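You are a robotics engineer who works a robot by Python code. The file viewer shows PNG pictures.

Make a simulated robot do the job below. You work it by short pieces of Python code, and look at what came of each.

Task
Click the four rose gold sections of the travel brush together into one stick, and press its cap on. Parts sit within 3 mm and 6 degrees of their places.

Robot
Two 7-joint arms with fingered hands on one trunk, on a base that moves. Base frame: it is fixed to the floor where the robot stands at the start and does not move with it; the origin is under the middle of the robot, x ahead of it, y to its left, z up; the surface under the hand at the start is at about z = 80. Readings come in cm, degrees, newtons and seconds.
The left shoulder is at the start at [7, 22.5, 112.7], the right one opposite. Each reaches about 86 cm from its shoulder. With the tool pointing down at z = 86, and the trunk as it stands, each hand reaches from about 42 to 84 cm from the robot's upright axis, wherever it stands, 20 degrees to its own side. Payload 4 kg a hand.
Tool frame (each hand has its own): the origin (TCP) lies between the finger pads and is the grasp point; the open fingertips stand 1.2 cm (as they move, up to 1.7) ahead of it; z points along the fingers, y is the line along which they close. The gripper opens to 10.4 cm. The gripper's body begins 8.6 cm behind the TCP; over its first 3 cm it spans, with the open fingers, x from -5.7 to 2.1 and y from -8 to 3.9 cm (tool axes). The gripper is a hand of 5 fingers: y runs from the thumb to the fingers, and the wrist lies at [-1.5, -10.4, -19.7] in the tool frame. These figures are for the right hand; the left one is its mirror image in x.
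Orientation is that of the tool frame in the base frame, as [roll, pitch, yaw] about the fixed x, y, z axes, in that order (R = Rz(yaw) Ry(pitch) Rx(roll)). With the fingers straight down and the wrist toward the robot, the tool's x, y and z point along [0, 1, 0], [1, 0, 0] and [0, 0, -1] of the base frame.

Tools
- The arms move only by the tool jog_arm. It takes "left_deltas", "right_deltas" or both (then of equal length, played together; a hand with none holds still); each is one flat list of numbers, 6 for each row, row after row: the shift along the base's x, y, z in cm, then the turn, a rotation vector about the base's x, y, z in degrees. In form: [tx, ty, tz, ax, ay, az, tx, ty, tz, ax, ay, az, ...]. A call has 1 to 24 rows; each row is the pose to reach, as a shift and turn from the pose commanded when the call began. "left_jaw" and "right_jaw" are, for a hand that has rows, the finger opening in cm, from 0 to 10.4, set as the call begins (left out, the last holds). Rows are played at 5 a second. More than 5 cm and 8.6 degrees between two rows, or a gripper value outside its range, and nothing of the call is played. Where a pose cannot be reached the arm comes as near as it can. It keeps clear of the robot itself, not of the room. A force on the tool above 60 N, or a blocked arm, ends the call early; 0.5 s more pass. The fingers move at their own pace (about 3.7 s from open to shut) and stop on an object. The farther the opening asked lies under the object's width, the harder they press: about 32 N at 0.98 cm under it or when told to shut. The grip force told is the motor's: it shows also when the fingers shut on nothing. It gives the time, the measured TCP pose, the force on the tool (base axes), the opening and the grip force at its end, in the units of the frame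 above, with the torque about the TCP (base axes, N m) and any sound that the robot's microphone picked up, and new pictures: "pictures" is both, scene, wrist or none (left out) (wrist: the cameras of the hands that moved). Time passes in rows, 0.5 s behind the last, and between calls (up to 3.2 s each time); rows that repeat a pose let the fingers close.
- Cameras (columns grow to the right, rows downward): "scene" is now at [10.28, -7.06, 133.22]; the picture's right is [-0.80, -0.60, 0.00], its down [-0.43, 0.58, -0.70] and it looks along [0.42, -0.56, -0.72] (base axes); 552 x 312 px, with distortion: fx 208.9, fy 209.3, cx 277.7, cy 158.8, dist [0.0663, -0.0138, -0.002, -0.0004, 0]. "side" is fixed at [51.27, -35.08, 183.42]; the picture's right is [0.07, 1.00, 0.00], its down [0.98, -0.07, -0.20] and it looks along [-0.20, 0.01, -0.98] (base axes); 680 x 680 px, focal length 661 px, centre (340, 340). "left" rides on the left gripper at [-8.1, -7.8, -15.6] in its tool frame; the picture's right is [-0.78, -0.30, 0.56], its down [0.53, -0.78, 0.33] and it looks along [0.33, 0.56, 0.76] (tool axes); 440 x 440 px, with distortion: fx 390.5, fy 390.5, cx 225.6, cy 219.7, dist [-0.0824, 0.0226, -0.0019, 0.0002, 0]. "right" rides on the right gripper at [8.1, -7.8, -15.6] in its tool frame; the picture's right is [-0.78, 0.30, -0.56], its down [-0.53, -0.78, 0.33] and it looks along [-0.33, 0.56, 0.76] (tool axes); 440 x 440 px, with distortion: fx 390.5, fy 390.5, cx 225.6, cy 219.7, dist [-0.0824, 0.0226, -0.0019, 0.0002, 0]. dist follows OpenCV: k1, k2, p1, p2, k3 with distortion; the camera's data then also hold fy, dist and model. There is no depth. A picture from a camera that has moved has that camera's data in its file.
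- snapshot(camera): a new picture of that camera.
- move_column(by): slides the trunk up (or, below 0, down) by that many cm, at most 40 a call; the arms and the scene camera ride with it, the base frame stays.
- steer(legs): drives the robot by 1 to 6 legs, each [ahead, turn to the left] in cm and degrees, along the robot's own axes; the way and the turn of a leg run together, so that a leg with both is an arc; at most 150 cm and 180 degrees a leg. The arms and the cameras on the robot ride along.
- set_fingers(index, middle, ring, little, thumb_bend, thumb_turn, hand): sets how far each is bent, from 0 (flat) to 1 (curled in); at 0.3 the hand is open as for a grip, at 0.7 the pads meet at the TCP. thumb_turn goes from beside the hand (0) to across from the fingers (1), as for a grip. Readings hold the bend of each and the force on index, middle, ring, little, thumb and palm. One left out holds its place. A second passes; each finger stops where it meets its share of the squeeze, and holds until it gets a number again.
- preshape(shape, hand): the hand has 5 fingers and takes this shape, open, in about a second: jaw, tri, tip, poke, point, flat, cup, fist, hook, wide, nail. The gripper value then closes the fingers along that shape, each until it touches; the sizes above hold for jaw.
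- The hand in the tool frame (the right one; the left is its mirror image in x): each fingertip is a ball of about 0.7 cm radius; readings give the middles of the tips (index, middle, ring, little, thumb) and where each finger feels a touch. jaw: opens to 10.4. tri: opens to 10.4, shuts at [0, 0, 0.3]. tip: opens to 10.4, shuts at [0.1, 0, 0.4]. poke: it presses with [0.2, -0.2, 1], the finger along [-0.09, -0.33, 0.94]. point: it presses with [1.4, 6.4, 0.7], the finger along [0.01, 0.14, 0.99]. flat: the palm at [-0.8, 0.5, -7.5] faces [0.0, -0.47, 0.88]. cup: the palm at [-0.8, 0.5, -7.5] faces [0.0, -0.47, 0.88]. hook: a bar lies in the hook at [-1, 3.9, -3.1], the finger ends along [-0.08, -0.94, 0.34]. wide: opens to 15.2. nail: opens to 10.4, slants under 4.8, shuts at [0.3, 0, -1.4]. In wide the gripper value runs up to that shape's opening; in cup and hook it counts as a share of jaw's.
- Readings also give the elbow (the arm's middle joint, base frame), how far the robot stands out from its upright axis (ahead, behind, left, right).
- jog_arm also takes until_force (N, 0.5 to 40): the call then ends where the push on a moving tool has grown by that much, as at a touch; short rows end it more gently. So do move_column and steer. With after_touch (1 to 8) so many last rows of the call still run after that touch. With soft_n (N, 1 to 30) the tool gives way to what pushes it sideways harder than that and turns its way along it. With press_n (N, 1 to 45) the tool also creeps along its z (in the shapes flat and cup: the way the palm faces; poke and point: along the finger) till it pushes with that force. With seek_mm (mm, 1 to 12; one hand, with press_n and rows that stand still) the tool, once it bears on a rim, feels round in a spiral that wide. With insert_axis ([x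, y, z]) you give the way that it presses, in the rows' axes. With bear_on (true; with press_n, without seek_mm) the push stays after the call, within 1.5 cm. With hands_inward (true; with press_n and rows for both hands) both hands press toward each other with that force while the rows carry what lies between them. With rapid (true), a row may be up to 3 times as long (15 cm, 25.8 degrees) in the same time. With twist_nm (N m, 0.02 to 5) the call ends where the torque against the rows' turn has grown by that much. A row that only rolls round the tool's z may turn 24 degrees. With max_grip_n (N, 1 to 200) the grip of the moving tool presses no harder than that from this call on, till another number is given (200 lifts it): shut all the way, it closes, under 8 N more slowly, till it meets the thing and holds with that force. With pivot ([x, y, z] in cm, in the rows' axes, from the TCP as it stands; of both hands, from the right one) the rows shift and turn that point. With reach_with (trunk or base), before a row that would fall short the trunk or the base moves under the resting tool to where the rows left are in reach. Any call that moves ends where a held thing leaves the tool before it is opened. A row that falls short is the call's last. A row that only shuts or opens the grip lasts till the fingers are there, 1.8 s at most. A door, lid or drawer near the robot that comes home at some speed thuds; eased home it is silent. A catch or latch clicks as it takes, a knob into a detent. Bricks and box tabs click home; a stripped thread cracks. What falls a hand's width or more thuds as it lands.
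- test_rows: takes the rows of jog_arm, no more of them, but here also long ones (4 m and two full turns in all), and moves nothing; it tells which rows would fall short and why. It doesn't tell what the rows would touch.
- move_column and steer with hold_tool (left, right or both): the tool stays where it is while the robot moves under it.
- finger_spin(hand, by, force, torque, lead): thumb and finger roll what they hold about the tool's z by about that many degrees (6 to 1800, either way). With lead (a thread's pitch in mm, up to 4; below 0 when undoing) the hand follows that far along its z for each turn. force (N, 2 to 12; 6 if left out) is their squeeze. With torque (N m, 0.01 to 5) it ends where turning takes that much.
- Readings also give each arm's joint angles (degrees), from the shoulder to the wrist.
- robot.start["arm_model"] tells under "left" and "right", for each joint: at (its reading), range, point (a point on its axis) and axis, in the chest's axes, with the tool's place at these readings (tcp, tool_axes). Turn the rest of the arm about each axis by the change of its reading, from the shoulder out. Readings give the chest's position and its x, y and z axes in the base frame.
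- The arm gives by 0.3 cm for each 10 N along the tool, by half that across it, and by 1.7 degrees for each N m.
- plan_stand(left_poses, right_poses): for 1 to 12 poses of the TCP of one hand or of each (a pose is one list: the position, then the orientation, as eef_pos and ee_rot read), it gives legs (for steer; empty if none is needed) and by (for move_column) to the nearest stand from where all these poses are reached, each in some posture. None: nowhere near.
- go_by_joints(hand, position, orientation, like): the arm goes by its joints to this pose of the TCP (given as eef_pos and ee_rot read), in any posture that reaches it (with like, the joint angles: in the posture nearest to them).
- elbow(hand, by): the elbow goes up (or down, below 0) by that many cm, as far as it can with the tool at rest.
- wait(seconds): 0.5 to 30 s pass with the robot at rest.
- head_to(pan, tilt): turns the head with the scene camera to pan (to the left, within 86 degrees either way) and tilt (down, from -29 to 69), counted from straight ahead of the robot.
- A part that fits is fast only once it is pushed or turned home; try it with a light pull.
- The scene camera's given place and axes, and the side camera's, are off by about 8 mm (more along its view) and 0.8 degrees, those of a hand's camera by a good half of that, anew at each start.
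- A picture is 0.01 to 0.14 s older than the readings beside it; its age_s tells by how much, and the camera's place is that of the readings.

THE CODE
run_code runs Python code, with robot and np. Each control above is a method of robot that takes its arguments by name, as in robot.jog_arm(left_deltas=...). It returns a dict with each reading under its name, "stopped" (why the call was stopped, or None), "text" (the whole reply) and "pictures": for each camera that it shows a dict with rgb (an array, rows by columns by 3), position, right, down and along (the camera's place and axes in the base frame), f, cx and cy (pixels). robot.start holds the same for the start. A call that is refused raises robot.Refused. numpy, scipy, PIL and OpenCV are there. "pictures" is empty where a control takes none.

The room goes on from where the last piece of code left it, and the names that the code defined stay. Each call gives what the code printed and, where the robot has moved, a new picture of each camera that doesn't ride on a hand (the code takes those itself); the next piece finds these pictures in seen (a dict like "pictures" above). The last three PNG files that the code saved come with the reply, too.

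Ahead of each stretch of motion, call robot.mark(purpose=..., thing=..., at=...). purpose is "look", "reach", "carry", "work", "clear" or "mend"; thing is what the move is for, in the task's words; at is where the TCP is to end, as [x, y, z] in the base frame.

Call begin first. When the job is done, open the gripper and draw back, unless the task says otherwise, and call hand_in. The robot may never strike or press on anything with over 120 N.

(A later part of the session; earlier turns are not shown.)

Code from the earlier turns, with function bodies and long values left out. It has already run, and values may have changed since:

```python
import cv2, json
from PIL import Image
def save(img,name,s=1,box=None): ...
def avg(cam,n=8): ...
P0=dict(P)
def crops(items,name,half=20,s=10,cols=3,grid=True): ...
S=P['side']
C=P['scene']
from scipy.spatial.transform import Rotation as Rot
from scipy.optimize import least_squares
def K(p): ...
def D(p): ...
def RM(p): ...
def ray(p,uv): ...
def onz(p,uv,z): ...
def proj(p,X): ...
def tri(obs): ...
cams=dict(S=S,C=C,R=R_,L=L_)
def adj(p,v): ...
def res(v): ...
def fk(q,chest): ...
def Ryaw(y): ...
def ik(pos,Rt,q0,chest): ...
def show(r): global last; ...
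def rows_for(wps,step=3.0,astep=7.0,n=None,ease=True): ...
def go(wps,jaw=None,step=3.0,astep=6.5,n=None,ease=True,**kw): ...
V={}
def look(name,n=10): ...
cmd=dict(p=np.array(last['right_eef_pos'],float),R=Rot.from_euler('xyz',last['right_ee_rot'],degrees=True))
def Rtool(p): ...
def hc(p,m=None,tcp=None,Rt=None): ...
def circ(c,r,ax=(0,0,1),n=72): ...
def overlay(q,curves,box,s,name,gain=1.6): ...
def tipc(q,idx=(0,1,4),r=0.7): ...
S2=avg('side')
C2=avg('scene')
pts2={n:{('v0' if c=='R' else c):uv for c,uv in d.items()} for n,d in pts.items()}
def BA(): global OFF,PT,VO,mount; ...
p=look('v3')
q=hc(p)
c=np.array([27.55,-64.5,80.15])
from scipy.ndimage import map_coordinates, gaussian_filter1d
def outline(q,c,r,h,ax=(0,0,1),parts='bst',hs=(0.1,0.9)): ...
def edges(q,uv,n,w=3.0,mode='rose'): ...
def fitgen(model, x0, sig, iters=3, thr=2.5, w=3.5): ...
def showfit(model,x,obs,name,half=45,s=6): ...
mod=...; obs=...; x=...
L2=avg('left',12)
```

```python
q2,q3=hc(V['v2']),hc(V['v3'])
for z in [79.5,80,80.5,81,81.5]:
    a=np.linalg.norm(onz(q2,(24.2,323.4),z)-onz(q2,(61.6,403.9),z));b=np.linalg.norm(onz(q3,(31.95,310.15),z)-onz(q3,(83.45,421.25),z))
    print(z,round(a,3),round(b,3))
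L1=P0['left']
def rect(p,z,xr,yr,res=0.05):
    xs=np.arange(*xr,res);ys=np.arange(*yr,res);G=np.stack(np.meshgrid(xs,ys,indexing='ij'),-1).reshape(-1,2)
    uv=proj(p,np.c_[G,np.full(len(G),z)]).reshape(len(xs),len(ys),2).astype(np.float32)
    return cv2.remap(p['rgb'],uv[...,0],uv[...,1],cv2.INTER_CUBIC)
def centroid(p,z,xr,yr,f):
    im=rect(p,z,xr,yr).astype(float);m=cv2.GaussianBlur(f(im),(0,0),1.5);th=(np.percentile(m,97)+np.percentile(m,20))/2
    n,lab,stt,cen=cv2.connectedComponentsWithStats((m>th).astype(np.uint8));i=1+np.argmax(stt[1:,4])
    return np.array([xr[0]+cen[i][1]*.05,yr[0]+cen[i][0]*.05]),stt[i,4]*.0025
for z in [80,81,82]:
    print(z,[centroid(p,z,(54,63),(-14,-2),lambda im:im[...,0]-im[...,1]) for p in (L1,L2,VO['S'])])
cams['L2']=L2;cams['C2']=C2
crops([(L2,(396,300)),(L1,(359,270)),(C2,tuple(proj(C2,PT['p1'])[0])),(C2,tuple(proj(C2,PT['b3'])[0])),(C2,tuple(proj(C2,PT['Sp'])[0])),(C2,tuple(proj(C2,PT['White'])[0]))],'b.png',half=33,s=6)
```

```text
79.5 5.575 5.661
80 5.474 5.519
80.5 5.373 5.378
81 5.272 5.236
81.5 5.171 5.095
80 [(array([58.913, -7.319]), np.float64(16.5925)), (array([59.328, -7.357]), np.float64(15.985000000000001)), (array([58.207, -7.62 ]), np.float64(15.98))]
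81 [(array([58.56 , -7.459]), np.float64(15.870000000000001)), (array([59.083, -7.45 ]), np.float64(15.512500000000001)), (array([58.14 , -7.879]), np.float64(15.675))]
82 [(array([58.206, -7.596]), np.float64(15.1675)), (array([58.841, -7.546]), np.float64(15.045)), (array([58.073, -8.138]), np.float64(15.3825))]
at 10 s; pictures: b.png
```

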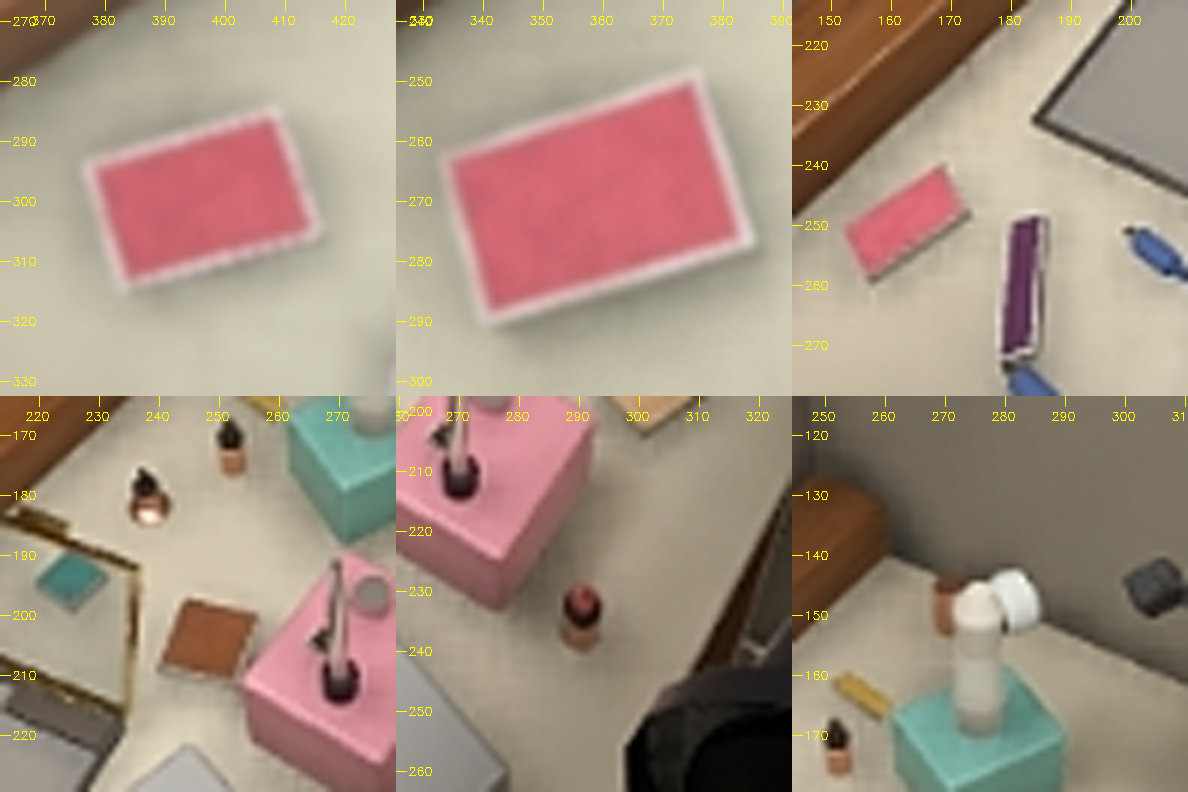

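```python
ZT=79.9
q=hc(V['v3'],tcp=V['v3']['cmd'],Rt=Ryaw(-70).as_matrix())
mod=lambda x:[(q,x[:3],x[3],x[4],(0,0,1),'bst')]
x,obs=fitgen(mod,[27.55,-64.55,ZT,1.3,3.0],[1,1,.001,.3,.5])
go([((x[0],x[1],82.0),-70)],jaw=3.5,n=4)
p=look('v4'); p['cmd']=cmd['p'].copy()
q=hc(p,tcp=p['cmd'],Rt=Ryaw(-70).as_matrix())
x,obs=fitgen(mod,x,[1,1,.001,.3,.5]);print('in tool',q['Rt'].T@(x[:3]-q['T']))
c=x[:3]
overlay(q,[circ(c,x[3]),circ(c+[0,0,x[4]],x[3])]+tipc(q),(160,220,310,370),6,'a.png');
```

```text
fit [ 27.6   -64.448  79.9     1.276   3.136] sd [0.006 0.01  0.001 0.006 0.017] rms px 0.44 n 74
t 11.0 stopped None
  eef_pos [27.64, -64.39, 81.88]
  ee_rot [-180.0, -0.1, 19.9]
  ft_force [-0.4, 0.5, -0.3]
  wrist_torque [0.02, 0.02, -0.02]
  gripper_width 3.47
  finger_force 0.1
  finger forces [0.1, 0.0, 0.1, 0.1, 0.1, 0.0]
  fingertips [[0.86, 2.47, 0.4], [-0.91, 2.41, 0.42], [-2.5, -0.79, -5.66], [-3.54, -0.78, -6.18], [-0.06, -2.4, 0.2]]
  joint angles [34.9, 84.0, -100.7, 87.8, 13.7, -39.3, 140.3]
  elbow [10.0, -54.87, 130.0]
  | right_bend: [0.57, 0.57, 0.95, 0.96, 0.56, 1.0]
  | right joints allow a turn about the tool's z of: [140.0, -30.0]
  | trunk travel left (down, up): [-84.2, 9.8]
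  | chest position: [0.02, 0.04, 134.6]
cmd [ 27.6   -64.448  82.   ]
fit [ 27.625 -64.728  79.9     1.279   3.158] sd [0.006 0.009 0.001 0.005 0.014] rms px 0.4 n 72
in tool [-0.073  0.272  2.1  ]
at 11 s; pictures: scene, side, w.png, a.png
```

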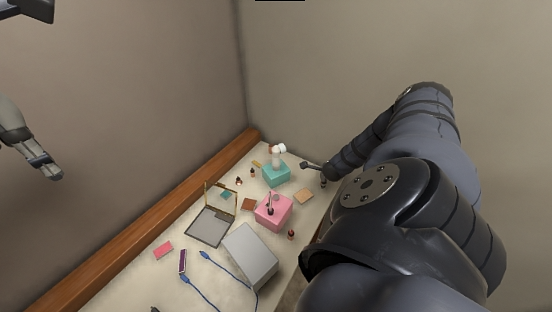

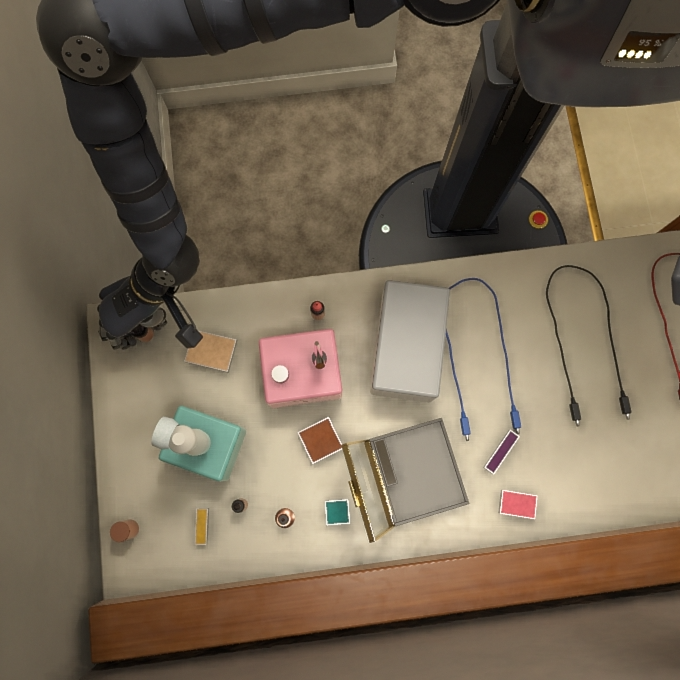

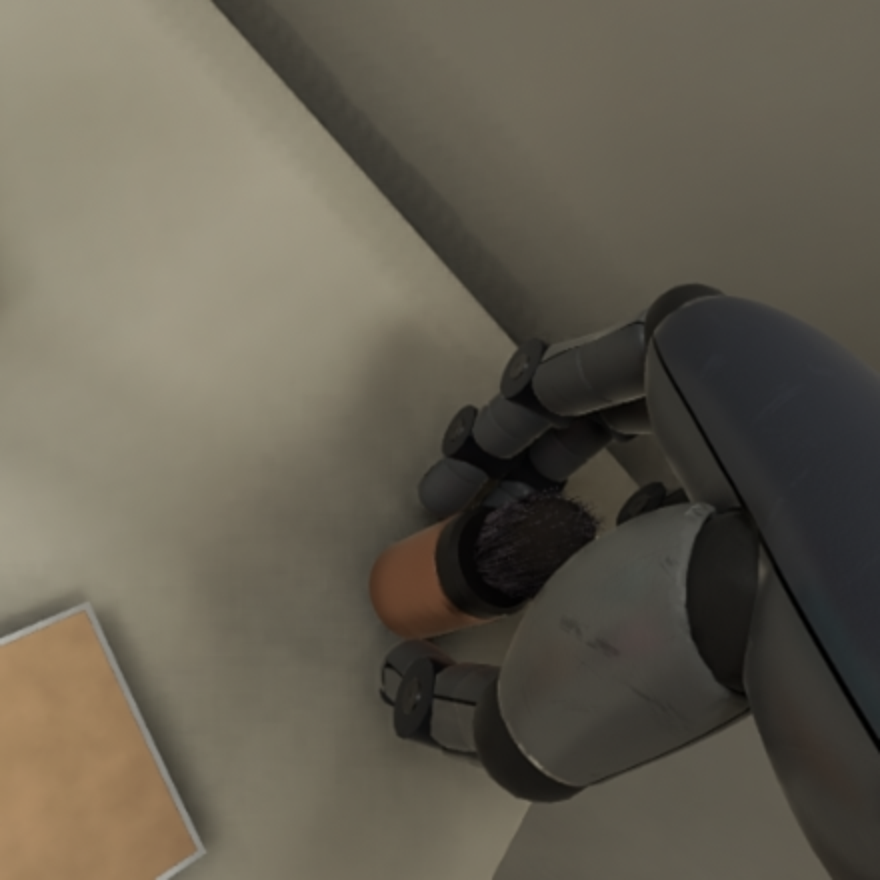

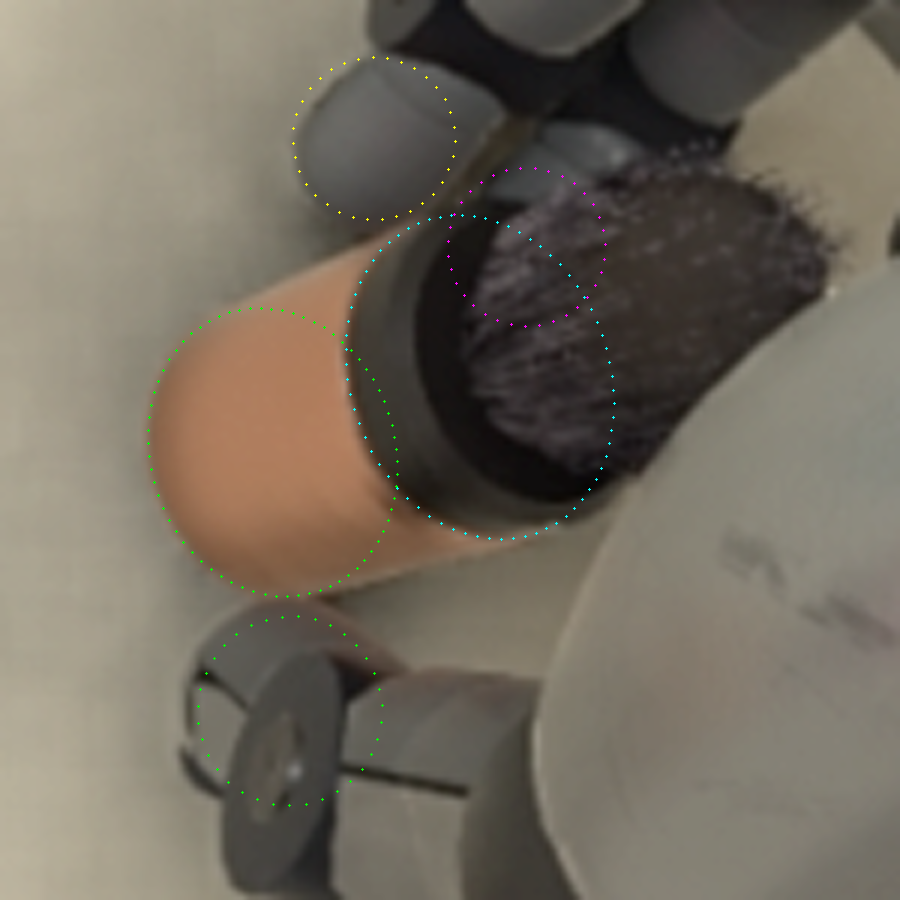

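```python
def ecc(pa,pb,z,xr,yr,res=0.03,mode=cv2.MOTION_EUCLIDEAN):
    a=rect(pa,z,xr,yr,res);b=rect(pb,z,xr,yr,res)
    m=cv2.erode(((a.sum(2)>0)&(b.sum(2)>0)).astype(np.uint8),np.ones((25,25),np.uint8))
    f=lambda im:(im[...,0].astype(np.float32)-im[...,2])
    W=np.eye(2,3,dtype=np.float32)
    cc,W=cv2.findTransformECC(f(a),f(b),W,mode,(3,200,1e-6),m,5)
    c=np.array([a.shape[1]/2,a.shape[0]/2,1]);d=(W@c-c[:2])*res
    return d[::-1],np.degrees(np.arctan2(W[1,0],W[0,0])).round(2),np.sqrt(np.linalg.det(W[:,:2])).round(4),round(cc,4)
def hq(k,yaw=-70): return hc(V[k],tcp=V[k]['cmd'],Rt=V[k].get('cmdR',Ryaw(yaw)).as_matrix())
for k in ['v2','v4']:
    print(k,'cmd',ecc(hq('v3'),hq(k),80.9,(26,35),(-60,-54)),'read',ecc(hc(V['v3']),hc(V[k]),80.9,(26,35),(-60,-54)))
for k in ['v2','v3','v4']:
    q=hq(k);x,obs=fitgen(mod,[27.6,-64.55,ZT,1.28,3.15],[1,1,.001,.3,.5])
print(last['text'])
```

```text
v2 cmd (array([-0.152, -0.073]), np.float32(-0.08), np.float32(1.0), 0.9981) read (array([-0.03, -0.1 ]), np.float32(-0.03), np.float32(1.0), 0.9981)
v4 cmd (array([-0.03 , -0.048]), np.float32(-0.01), np.float32(1.0), 0.9993) read (array([ 0.085, -0.018]), np.float32(0.05), np.float32(1.0), 0.999)
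fit [ 27.449 -64.541  79.9     1.274   3.14 ] sd [0.008 0.013 0.001 0.008 0.027] rms px 0.35 n 68
fit [ 27.6   -64.448  79.9     1.275   3.137] sd [0.006 0.01  0.001 0.006 0.017] rms px 0.43 n 74
fit [ 27.624 -64.729  79.9     1.279   3.156] sd [0.006 0.009 0.001 0.005 0.014] rms px 0.4 n 72
time: 11.0
left_eef_pos: [50.66, -5.56, 131.89]
left_ee_rot: [180.0, 0.1, 90.1]
left_ft_force: [-0.3, 0.7, 0.3]
left_wrist_torque: [0.02, 0.01, 0.01]
left_gripper_width: 10.38
left_finger_force: 0.0
left_shape: jaw
left_bend: [0.3, 0.3, 0.3, 0.3, 0.3, 0.97]
left_finger forces: [0.0, 0.0, 0.0, 0.0, 0.1, 0.0]
left_fingertips: [[-0.61, 5.84, 0.32], [1.17, 5.96, 0.4], [2.74, 6.01, -0.01], [4.36, 5.65, -1.85], [0.05, -5.94, 0.18]]
left_joint angles: [115.4, 10.8, -88.0, 96.2, -101.3, 91.0, -94.8]
left_elbow: [36.66, 26.6, 148.73]
right_eef_pos: [27.64, -64.39, 81.88]
right_ee_rot: [-180.0, -0.1, 19.9]
right_ft_force: [-0.4, 0.5, -0.3]
right_wrist_torque: [0.02, 0.02, -0.02]
right_gripper_width: 3.47
right_finger_force: 0.1
right_shape: tri
right_bend: [0.57, 0.57, 0.95, 0.96, 0.56, 1.0]
right_finger forces: [0.1, 0.0, 0.1, 0.1, 0.1, 0.0]
right_fingertips: [[0.86, 2.47, 0.4], [-0.91, 2.41, 0.42], [-2.5, -0.79, -5.66], [-3.54, -0.78, -6.18], [-0.06, -2.4, 0.2]]
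right_joint angles: [34.9, 84.0, -100.7, 87.8, 13.7, -39.3, 140.3]
right_elbow: [10.0, -54.87, 130.0]
right joints allow a turn about the tool's z of: [140.0, -30.0]
trunk travel left (down, up): [-84.2, 9.8]
robot x, y, heading: [-0.02, 0.26, 0.3]
stands out: [58.2, 27.0, 32.0, 70.8]
chest position: [0.02, 0.04, 134.6]
chest axes: [[1.0, 0.0, -0.0002], [0.0, 1.0, 0.0003], [0.0002, -0.0003, 1.0]]
head pan, tilt: [-53.2, 45.9]
at 11 s; pictures: none, as the robot has not moved
```

```python
r=robot.jog_arm(right_deltas=[0.]*6*3,right_jaw=1.2);show(r)
p=look('v5'); p['cmd']=cmd['p'].copy()
q=hq('v5');print(ecc(hq('v3'),q,80.9,(26,35),(-60,-54)))
modt=lambda x:[(q,x[:3],x[3],x[4],(x[5],x[6],1),'bst')]
x,obs=fitgen(modt,[27.62,-64.7,ZT,1.277,3.15,0,0],[1,1,.05,.005,.02,.1,.1]);print('in tool',q['Rt'].T@(x[:3]-q['T']))
showfit(modt,x,obs,'a.png',60,7)
```

```text
t 12.7 stopped None
  eef_pos [27.63, -64.4, 81.92]
  ee_rot [179.9, -0.1, 19.9]
  ft_force [0.5, -0.6, 0.1]
  wrist_torque [0.02, -0.06, 0.02]
  gripper_width 1.68
  finger_force 15.2
  finger forces [8.1, 8.2, 0.0, 0.0, 16.1, 0.0]
  fingertips [[0.89, 1.47, 0.44], [-0.91, 1.48, 0.42], [-2.56, -0.55, -6.44], [-3.71, -0.74, -6.93], [-0.01, -1.74, 0.24]]
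  joint angles [34.9, 84.0, -100.7, 87.9, 13.7, -39.3, 140.2]
  elbow [10.0, -54.87, 130.0]
  | right_mean force: [-0.1, -0.1, 0.02]
  | right_bend: [0.64, 0.64, 1.0, 1.0, 0.62, 1.0]
  | right_touch: [[0.76, 1.05, 0.38], [-0.67, 1.07, 0.39], -, -, [0.08, -1.26, 0.17]]
  | right joints allow a turn about the tool's z of: [140.0, -30.0]
  | trunk travel left (down, up): [-84.2, 9.8]
  | chest position: [0.02, 0.05, 134.6]
(array([-0.021, -0.024]), np.float32(-0.0), np.float32(1.0), 0.9994)
fit [ 27.556 -64.508  79.89    1.275   3.153   0.018  -0.018] sd [0.014 0.027 0.049 0.005 0.02  0.004 0.006] rms px 0.42 n 54
in tool [-0.062  0.041  2.11 ]
at 13 s; pictures: scene, side, w.png, a.png
```

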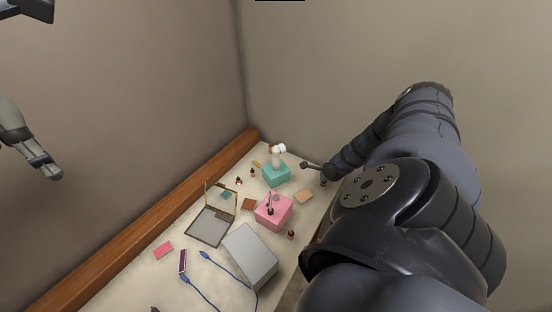

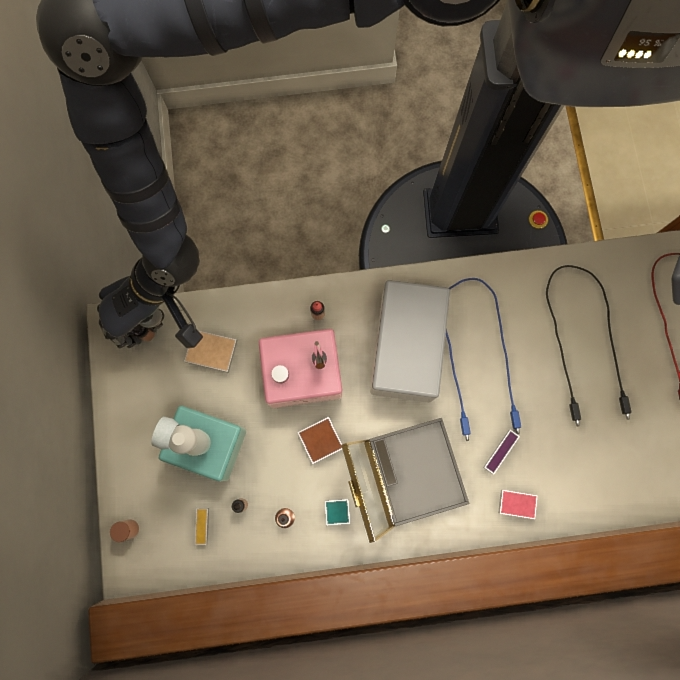

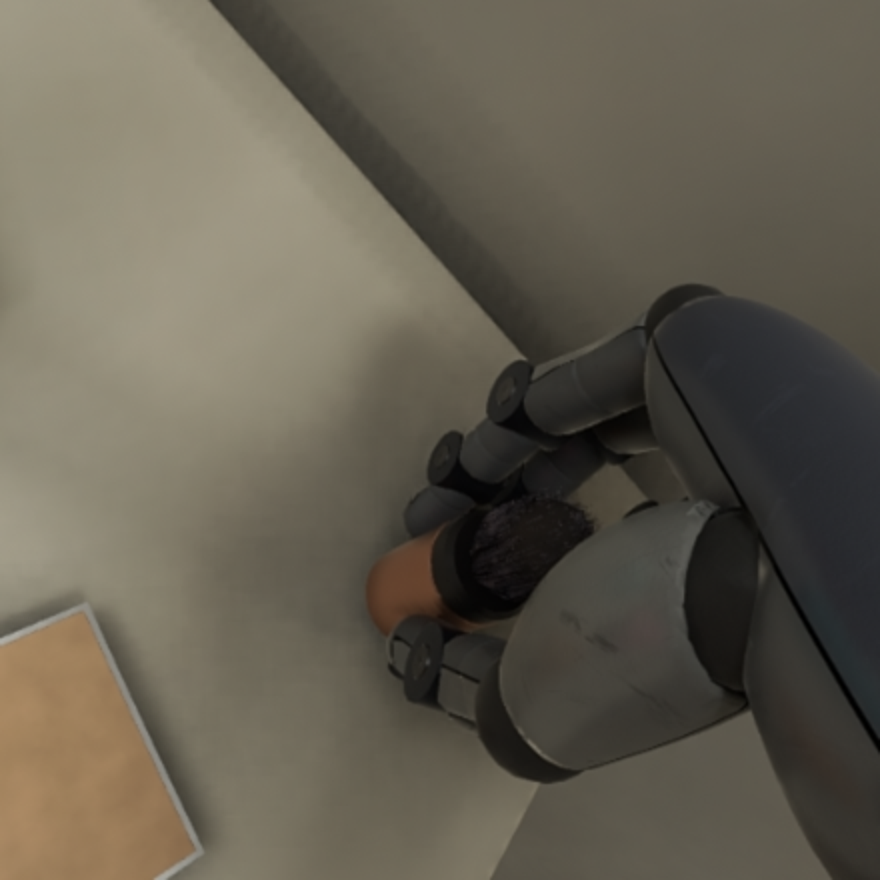

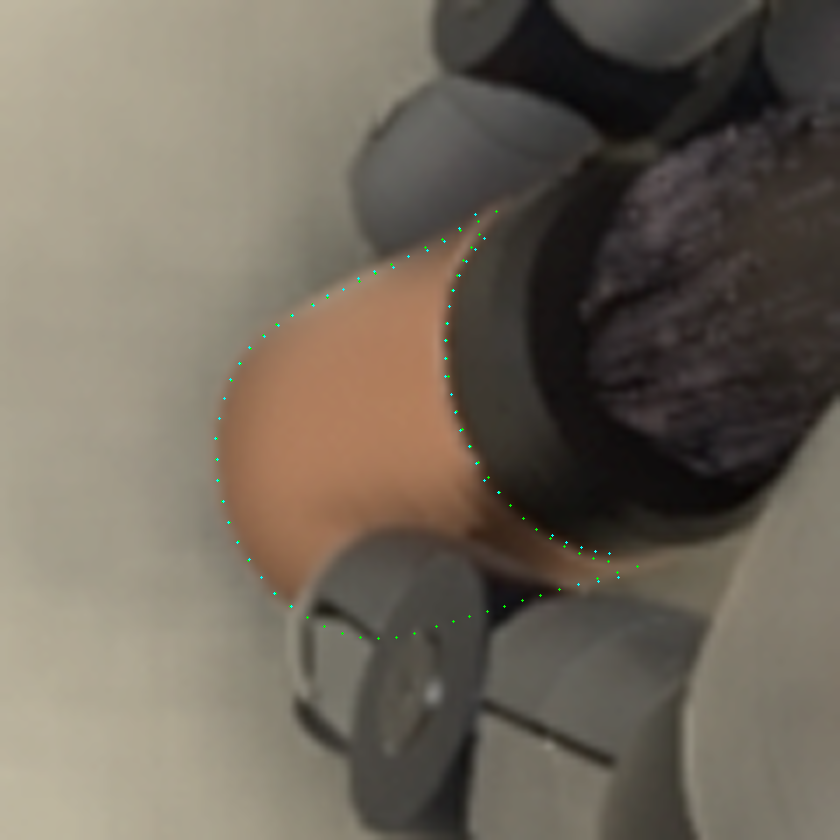

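```python
r=robot.jog_arm(right_deltas=[0.]*6,right_jaw=0);show(r)
p=look('v6'); p['cmd']=cmd['p'].copy()
ZT=80.0
q=hq('v6');print(ecc(hq('v3'),q,80.9,(26,35),(-60,-54)))
x,obs=fitgen(modt,[27.6,-64.5,ZT,1.27,3.13,0,0],[1,1,.05,.005,.02,.1,.1]);print('in tool',q['Rt'].T@(x[:3]-q['T']))
showfit(modt,x,obs,'a.png',60,7)
if r['right_finger_force']>15 and r['right_gripper_width']>1.2 and np.hypot(x[5],x[6])<0.07:
    robot.mark(purpose='carry',thing='powder section onto the sponge section',at=[25.9,-36.7,85.3])
    go([((27.6,-64.2,87),-70),((27.2,-59,91.5),-70),((26.2,-42,91.5),-70)])
    p=look('v7'); p['cmd']=cmd['p'].copy()
```

```text
t 13.4 stopped None
  eef_pos [27.62, -64.41, 81.92]
  ee_rot [179.9, -0.1, 19.9]
  ft_force [-0.4, -0.6, 1.4]
  wrist_torque [0.01, -0.02, -0.03]
  gripper_width 1.43
  finger_force 31.5
  finger forces [19.8, 11.4, 0.0, 0.0, 24.2, 0.0]
  fingertips [[1.27, 1.52, 0.44], [-1.47, 1.19, 0.22], [-2.47, -0.44, -6.5], [-3.7, -0.61, -7.05], [-0.12, -1.35, 0.1]]
  joint angles [34.9, 84.1, -100.7, 87.9, 13.7, -39.3, 140.2]
  elbow [10.0, -54.87, 130.0]
  | right_mean force: [0.02, -0.37, 0.48]
  | right_bend: [0.63, 0.68, 1.0, 1.0, 0.63, 1.0]
  | right_touch: [[1.09, 1.17, 0.43], [-1.18, 0.89, 0.27], -, -, [-0.03, -0.76, 0.21]]
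  | right joints allow a turn about the tool's z of: [140.0, -30.0]
  | trunk travel left (down, up): [-84.2, 9.8]
  | chest position: [0.01, 0.05, 134.6]
(array([-0.013, -0.013]), np.float32(-0.01), np.float32(1.0), 0.9979)
fit [ 27.618 -64.653  79.999   1.27    3.131   0.056  -0.041] sd [0.014 0.027 0.047 0.005 0.02  0.004 0.006] rms px 0.45 n 55
in tool [-0.053  0.198  2.001]
t 16.5 stopped None
  eef_pos [26.08, -41.91, 91.55]
  ee_rot [179.9, -0.1, 19.9]
  ft_force [0.8, -0.9, -0.6]
  wrist_torque [0.0, 0.01, 0.0]
  gripper_width 0.35
  finger_force 31.6
  finger forces [32.3, 19.0, 0.1, 0.1, 25.7, 0.1]
  fingertips [[1.26, 2.5, 0.64], [-1.05, -0.4, -0.24], [-2.48, -0.46, -6.42], [-3.7, -0.61, -7.05], [0.22, -0.47, 0.08]]
  joint angles [35.0, 83.2, -94.1, 133.1, 13.7, -85.6, 145.5]
  elbow [10.18, -55.04, 129.78]
  | right_bend: [0.53, 0.74, 1.0, 1.0, 0.68, 1.0]
  | right_touch: [[1.09, 2.25, 0.44], [-0.49, 0.83, -0.47], -, -, [0.19, -0.03, -0.08]]
  | right joints allow a turn about the tool's z of: [40.0, -90.0]
  | trunk travel left (down, up): [-84.2, 9.8]
  | chest position: [0.02, 0.06, 134.6]
cmd [ 26.2 -42.   91.5]
at 16 s; pictures: scene, side, a.png, w.png
```

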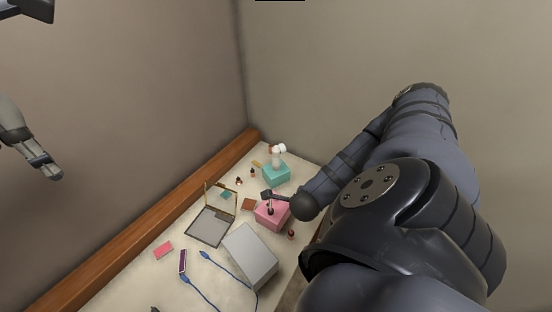

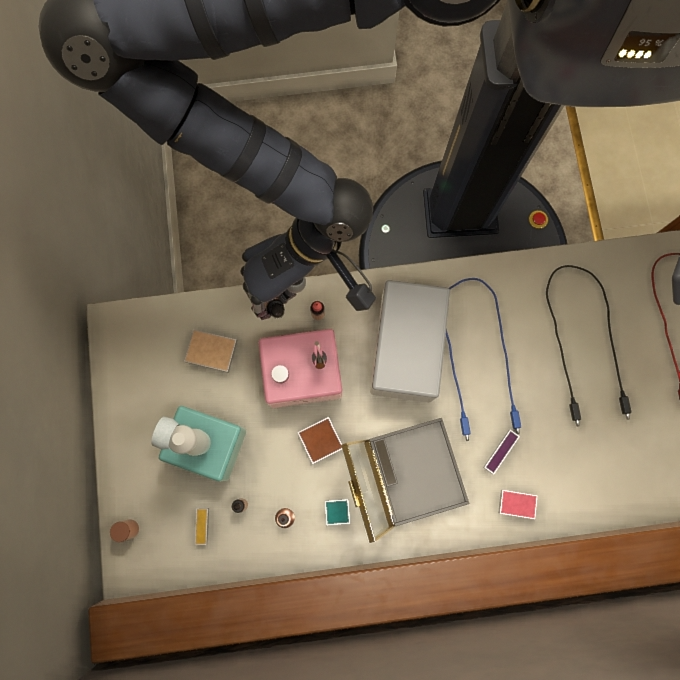

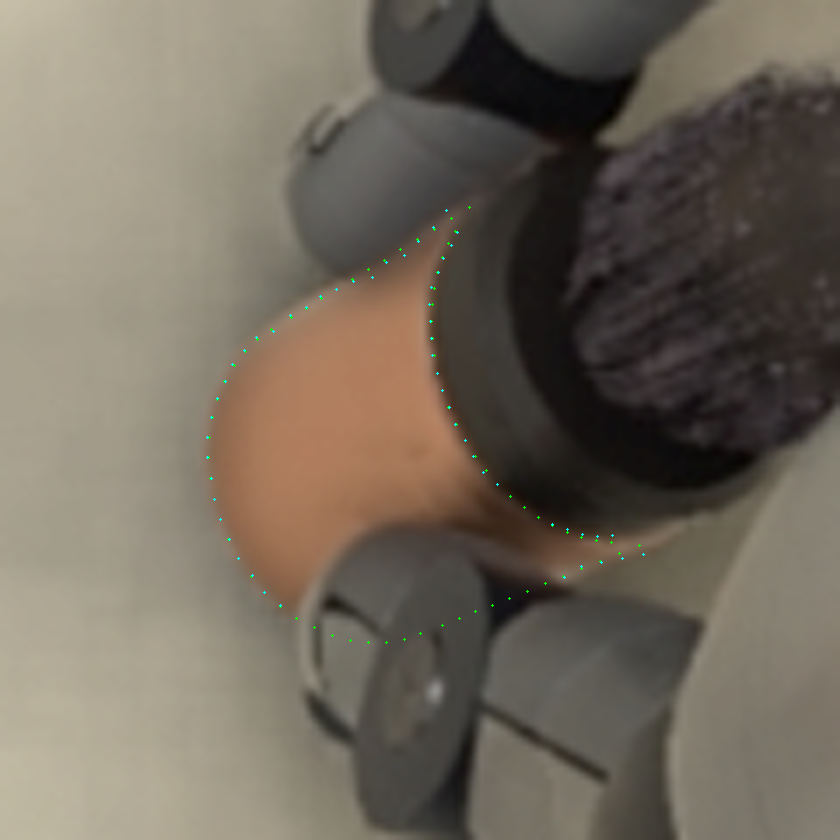

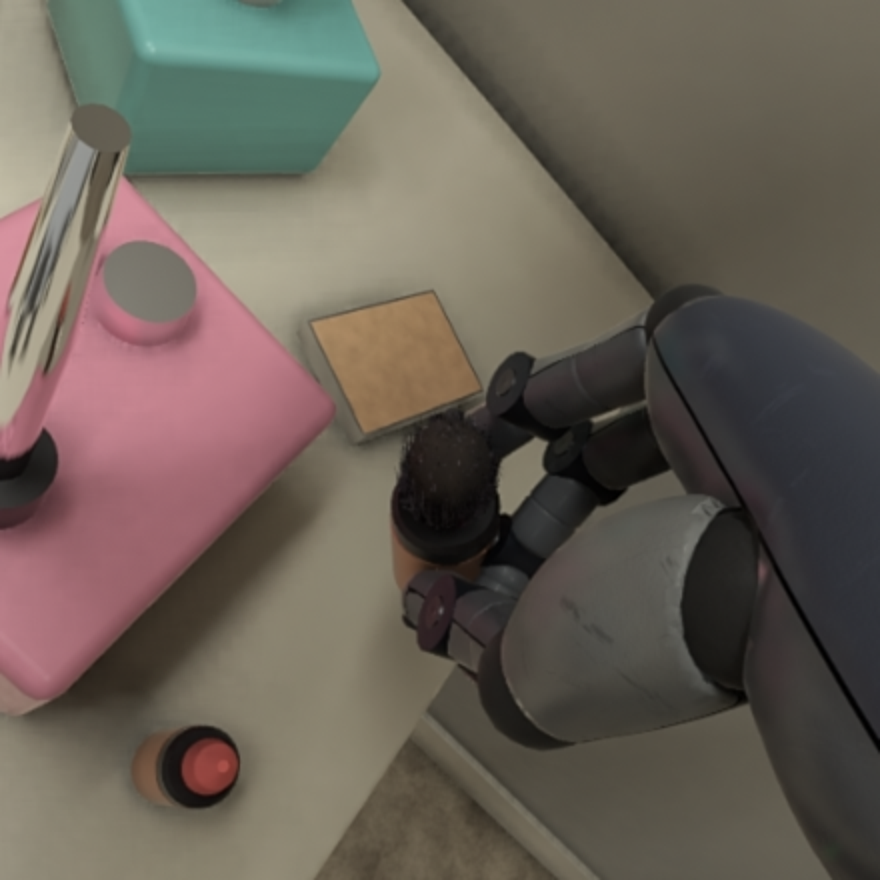

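```python
r=robot.snapshot(camera='right');print(r['text'])
p=look('v8',16); p['cmd']=cmd['p'].copy();q=hq('v8')
print(np.abs(V['v8']['rgb'].astype(float)-V['v7']['rgb'])[190:330,180:280].mean())
S3=avg('side');C3=avg('scene')
overlay(q,[],(180,190,290,330),7,'a.png',2.6)
crops([(S3,(275,305))],'b.png',half=35,s=12,cols=1)
```

```text
taken
0.34673809523809523
at 16 s; pictures: w.png, a.png, b.png
```

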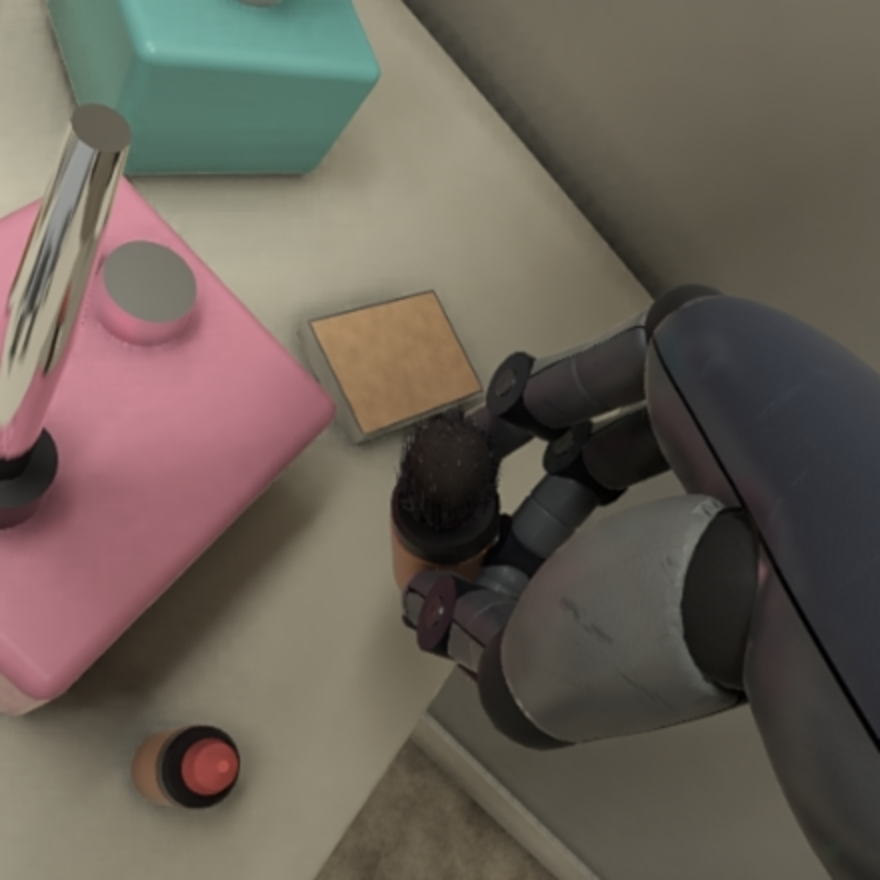

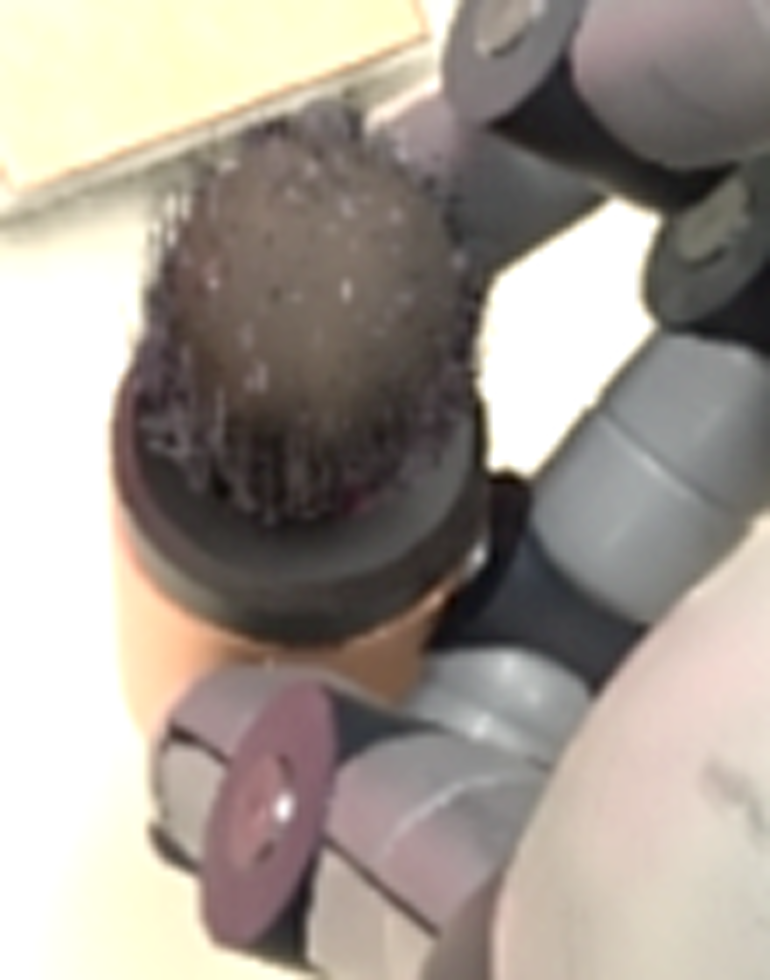

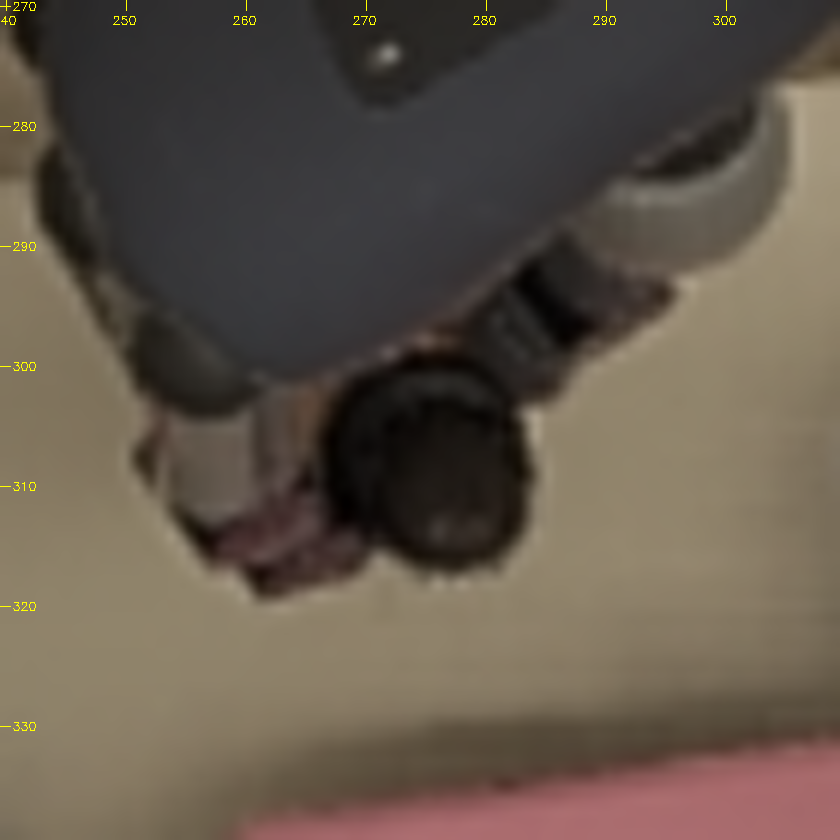

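```python
pts2['n1']['v7']=(216.5,145.2);pts2['n2']['v7']=(241,195.5)
pts2['n1']['v2']=(24.4,322.8);pts2['n2']['v2']=(62.2,404)
pts2['n1']['v3']=(32.3,309.3);pts2['n2']['v3']=(84.4,421.5)
pts2['n1']['S']=(184.2,360.5);pts2['n2']['S']=(193,329.2);pts2['n1']['C']=(311.5,148.7);pts2['n2']['C']=(322,157)
pts2['n3']=dict(S=(229.5,371.5),v7=(154.7,160.7),C=(297,157.3))
pts2['n4']=dict(S=(237,339.5),v7=(180.5,217.2),C=(306.8,166.8))
pts2['knob']['v7']=(74.7,141);pts2['rod']['v7']=(50.5,63.5);pts2['Sp']['v7']=(110.5,383)
BA()
for n in ['t1','Btip','Bfoot','Etip','Sp','Pw','Pfoot','Corner','Cap','White','rod']: print(n,PT[n])
q=hq('v8');Sa=adj(S3,np.r_[VO['S']['position']-S['position'],np.degrees(Rot.from_matrix(RM(VO['S']).T@RM(S)).as_rotvec())])
cv=lambda L,b=(180,190),s=7:(np.array(L,float)+.5)/s-.5+b
def dcurve(uv,E):
    a=uv[:-1][None];d=(uv[1:]-uv[:-1])[None];e=E[:,None]-a
    t=np.clip((e*d).sum(2)/(d*d).sum(2),0,1);v=e-t[...,None]*d;L=np.linalg.norm(v,axis=2);i=L.argmin(1);k=np.arange(len(E))
    return L[k,i]*np.sign(d[0,i,0]*v[k,i,1]-d[0,i,1]*v[k,i,0])
q4=hq('v4');mod4=lambda x:[(q4,x[:3],x[3],x[4],(0,0,1),'bst')]
x4,_=fitgen(mod4,[27.6,-64.7,ZT,1.28,3.15],[1,1,.001,.3,.5])
E4=cv([(445,235),(420,290),(417,350),(435,410),(480,465),(540,495),(580,500)],(160,220),6)
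s=least_squares(lambda v:dcurve(proj(q4,circ(x4[:3]+[0,0,v[0]],v[1])),E4),[4,1.15]);print('collar',s.x,s.fun);hc_,rc_=s.x
Eb=cv([(113,470),(135,545),(175,600),(240,637),(305,647),(370,630),(420,598),(460,565)])
Ec=cv([(135,450),(155,515),(200,560),(260,588),(310,590),(380,568),(440,520),(470,450)])
El=cv([(112,540),(118,650),(122,700)])
def f(v):
    c=v[:3];ax=np.array([v[3],v[4],1]);ax/=np.linalg.norm(ax)
    uv,n,lab=outline(q,c,x4[3],x4[4],ax,'s',(0,1));uvl=min([uv[lab=='l'],uv[lab=='r']],key=lambda a:a[:,0].mean())
    sc=proj(Sa,c+ax*hc_)[0];sb=proj(Sa,c+ax*5.5)[0]
    return np.r_[dcurve(proj(q,circ(c+ax*x4[4],x4[3],ax)),Eb)/.6,dcurve(proj(q,circ(c+ax*hc_,rc_,ax)),Ec)/.6,dcurve(uvl,El)/.6,(sc-(275.3,307.5))/1.5,(sb-sc-(1.7,2.5))/.7]
s=least_squares(f,[26.5,-42.5,89.5,.4,-.1]);print(s.x,s.fun.round(1))
c=s.x[:3];ax=np.array([s.x[3],s.x[4],1]);ax/=np.linalg.norm(ax)
print('tilt',np.degrees(np.arccos(ax[2])),'tool',q['Rt'].T@(c-q['T']),q['Rt'].T@ax)
cs=[circ(c,x4[3],ax),circ(c+ax*x4[4],x4[3],ax),circ(c+ax*hc_,rc_,ax),c+np.outer(np.arange(0,7.1,.5),ax)]
overlay(q,cs,(180,190,290,330),7,'a.png',2.2)
c4=x4[:3];z=np.array([0,0,1.])
overlay(q4,[circ(c4,x4[3]),circ(c4+z*x4[4],x4[3]),circ(c4+z*hc_,rc_),c4+np.outer(np.arange(0,7.1,.5),z)],(175,230,315,330),7,'b.png',2.2)
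overlay(Sa,cs,(250,280,300,330),14,'c.png',2.2);
```

```text
47.89399253586747 262
[[ 0.232  0.153  1.605  0.136 -0.162  0.305]
 [ 0.503 -0.229 -1.536 -0.314  0.187 -0.764]
 [-0.295 -0.261  0.196 -0.154  0.145  0.121]
 [-0.169  0.053  0.032  0.25   0.447 -0.253]]
{'v0': array([ 0.011,  0.035, -0.033, -0.002,  0.015, -0.012]), 'v2': array([-0.027,  0.035, -0.019,  0.002,  0.004, -0.007]), 'v3': array([-0.044, -0.053,  0.033,  0.001,  0.001,  0.002]), 'v7': array([ 0.068, -0.003,  0.008,  0.   , -0.025,  0.031])}
t1 [ 55.686 -37.179  81.251]
Btip [ 57.775 -43.515  84.632]
Bfoot [ 57.793 -43.56   80.236]
Etip [ 55.448 -50.175  85.035]
Sp [ 25.708 -36.741  84.851]
Pw [ 27.481 -64.638  86.147]
Pfoot [ 27.526 -64.403  80.389]
Corner [ 22.    -74.336  79.826]
Cap [ 57.925 -67.363  84.772]
White [ 46.011 -55.044  99.831]
rod [ 34.819 -36.703 100.139]
fit [ 27.665 -64.676  80.      1.27    3.153] sd [0.006 0.009 0.001 0.005 0.013] rms px 0.4 n 72
collar [3.894 1.12 ] [ 0.96   0.409  0.289  0.06  -0.667 -0.966 -0.046]
[ 25.822 -43.469  89.116   0.611   0.221] [ 0.3 -2.4 -2.1 -1.7 -1.3 -2.1 -2.3  0.2 -0.5  0.8  1.5  2.4  1.9  0.7
  0.7  1.4 -0.8 -0.9 -2.  -1.1  0.6 -0.4  1. ]
tilt 33.0268550892111 tool [-0.858  1.251  2.384] [ 0.545  0.001 -0.838]
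at 16 s; pictures: a.png, b.png, c.png
```

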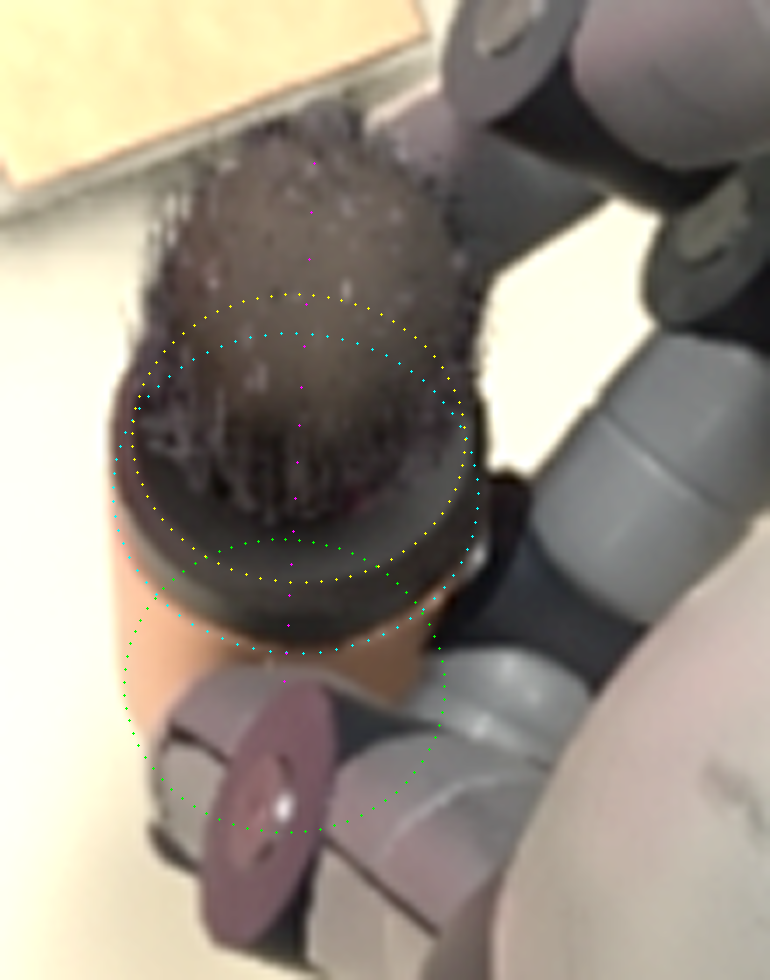

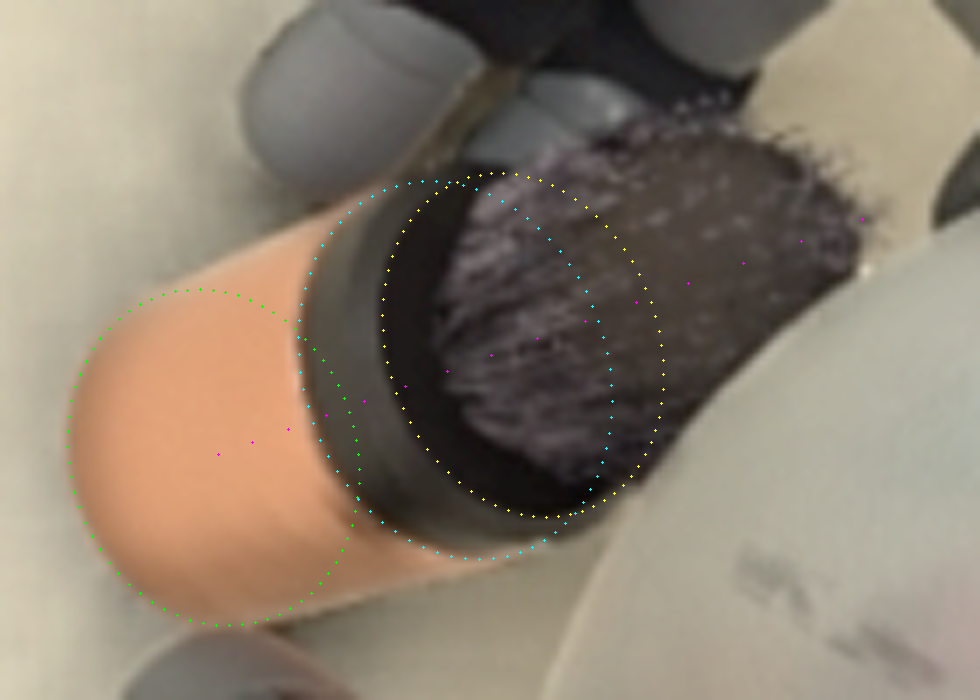

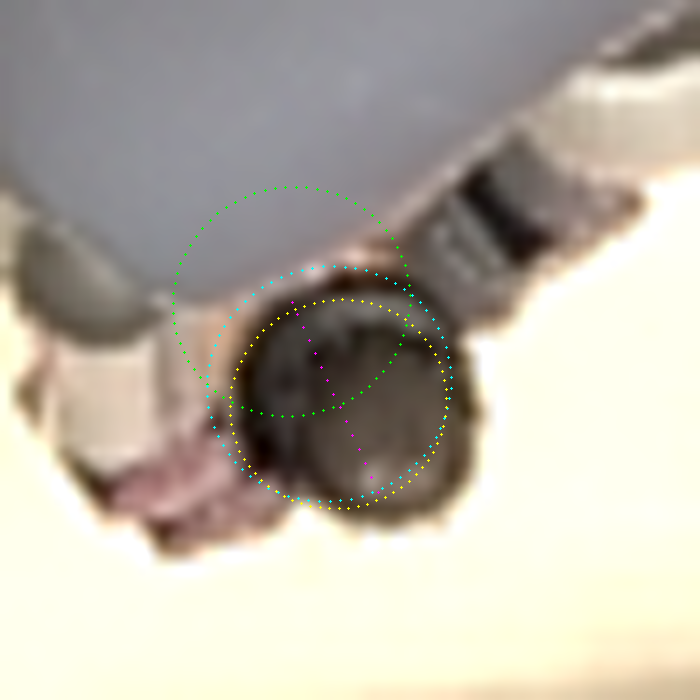

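```python
ct=q['Rt'].T@(c-q['T']);at_=q['Rt'].T@ax
def upright(yaw,a_tool):
    R0=Ryaw(yaw);a=R0.apply(a_tool);k=np.cross(a,[0,0,1]);return Rot.from_rotvec(k/np.linalg.norm(k)*np.arccos(a[2]/np.linalg.norm(a)))*R0
Rs=upright(-60,at_);spot=np.array([25.4,-46.3,ZT]);Ts=spot-Rs.apply(ct);print(Ts,Rs.as_euler('xyz',degrees=True))
ch=np.array(last['chest position']);qq,e=ik(Ts,Rs,np.array(last['right_joint angles']),ch);print(qq,e,fk(qq,ch)[2])
rows=rows_for([(Ts+[0,0,3.5],Rs),(Ts+[0,0,1.2],Rs)],step=2,astep=4.5)
print(len(rows),robot.test_rows(right_deltas=list(map(float,rows.ravel())))['text'])
print('cam housing',[onz(Sa,uv,108) for uv in [(346,294),(360,283),(375,297),(366,309),(352,305)]],q['position'])
print('edge',[onz(q,uv,ZT) for uv in [(157,439),(208,357)]],'box',onz(q,(167,204),87.5),onz(q,(27,350),87.5))
```

```text
[ 24.271 -45.505  82.466] [179.945 -33.027  30.016]
[-58.965  57.683  -7.079 106.337 -51.901 -36.944 172.   ] 0.057125508299662 [[  7.    -15.42  134.61 ]
 [  6.999 -22.42  134.611]
 [  2.464 -30.783 131.88 ]
 [ -7.269 -50.179 123.705]
 [ -2.615 -48.781 114.838]
 [  8.645 -42.436  98.18 ]
 [ 12.376 -44.117  94.496]]
12 every row is in reach
right fingertips at the last pose, as now bent (base frame): [[26.7, -47.0, 83.8], [23.2, -45.6, 83.3], [19.1, -48.0, 87.8], [17.9, -48.4, 87.6], [24.2, -44.9, 83.7]]
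cam housing [array([ 30.577, -32.659, 108.   ]), array([ 29.313, -30.88 , 108.   ]), array([ 31.171, -29.201, 108.   ]), array([ 32.585, -30.389, 108.   ]), array([ 31.985, -32.031, 108.   ])] [ 31.022 -32.02  107.057]
edge [array([ 19.572, -37.543,  80.   ]), array([ 20.263, -44.293,  80.   ])] box [ 31.22  -45.409  87.5  ] [ 30.158 -34.623  87.5  ]
at 16 s; pictures: scene, side
```

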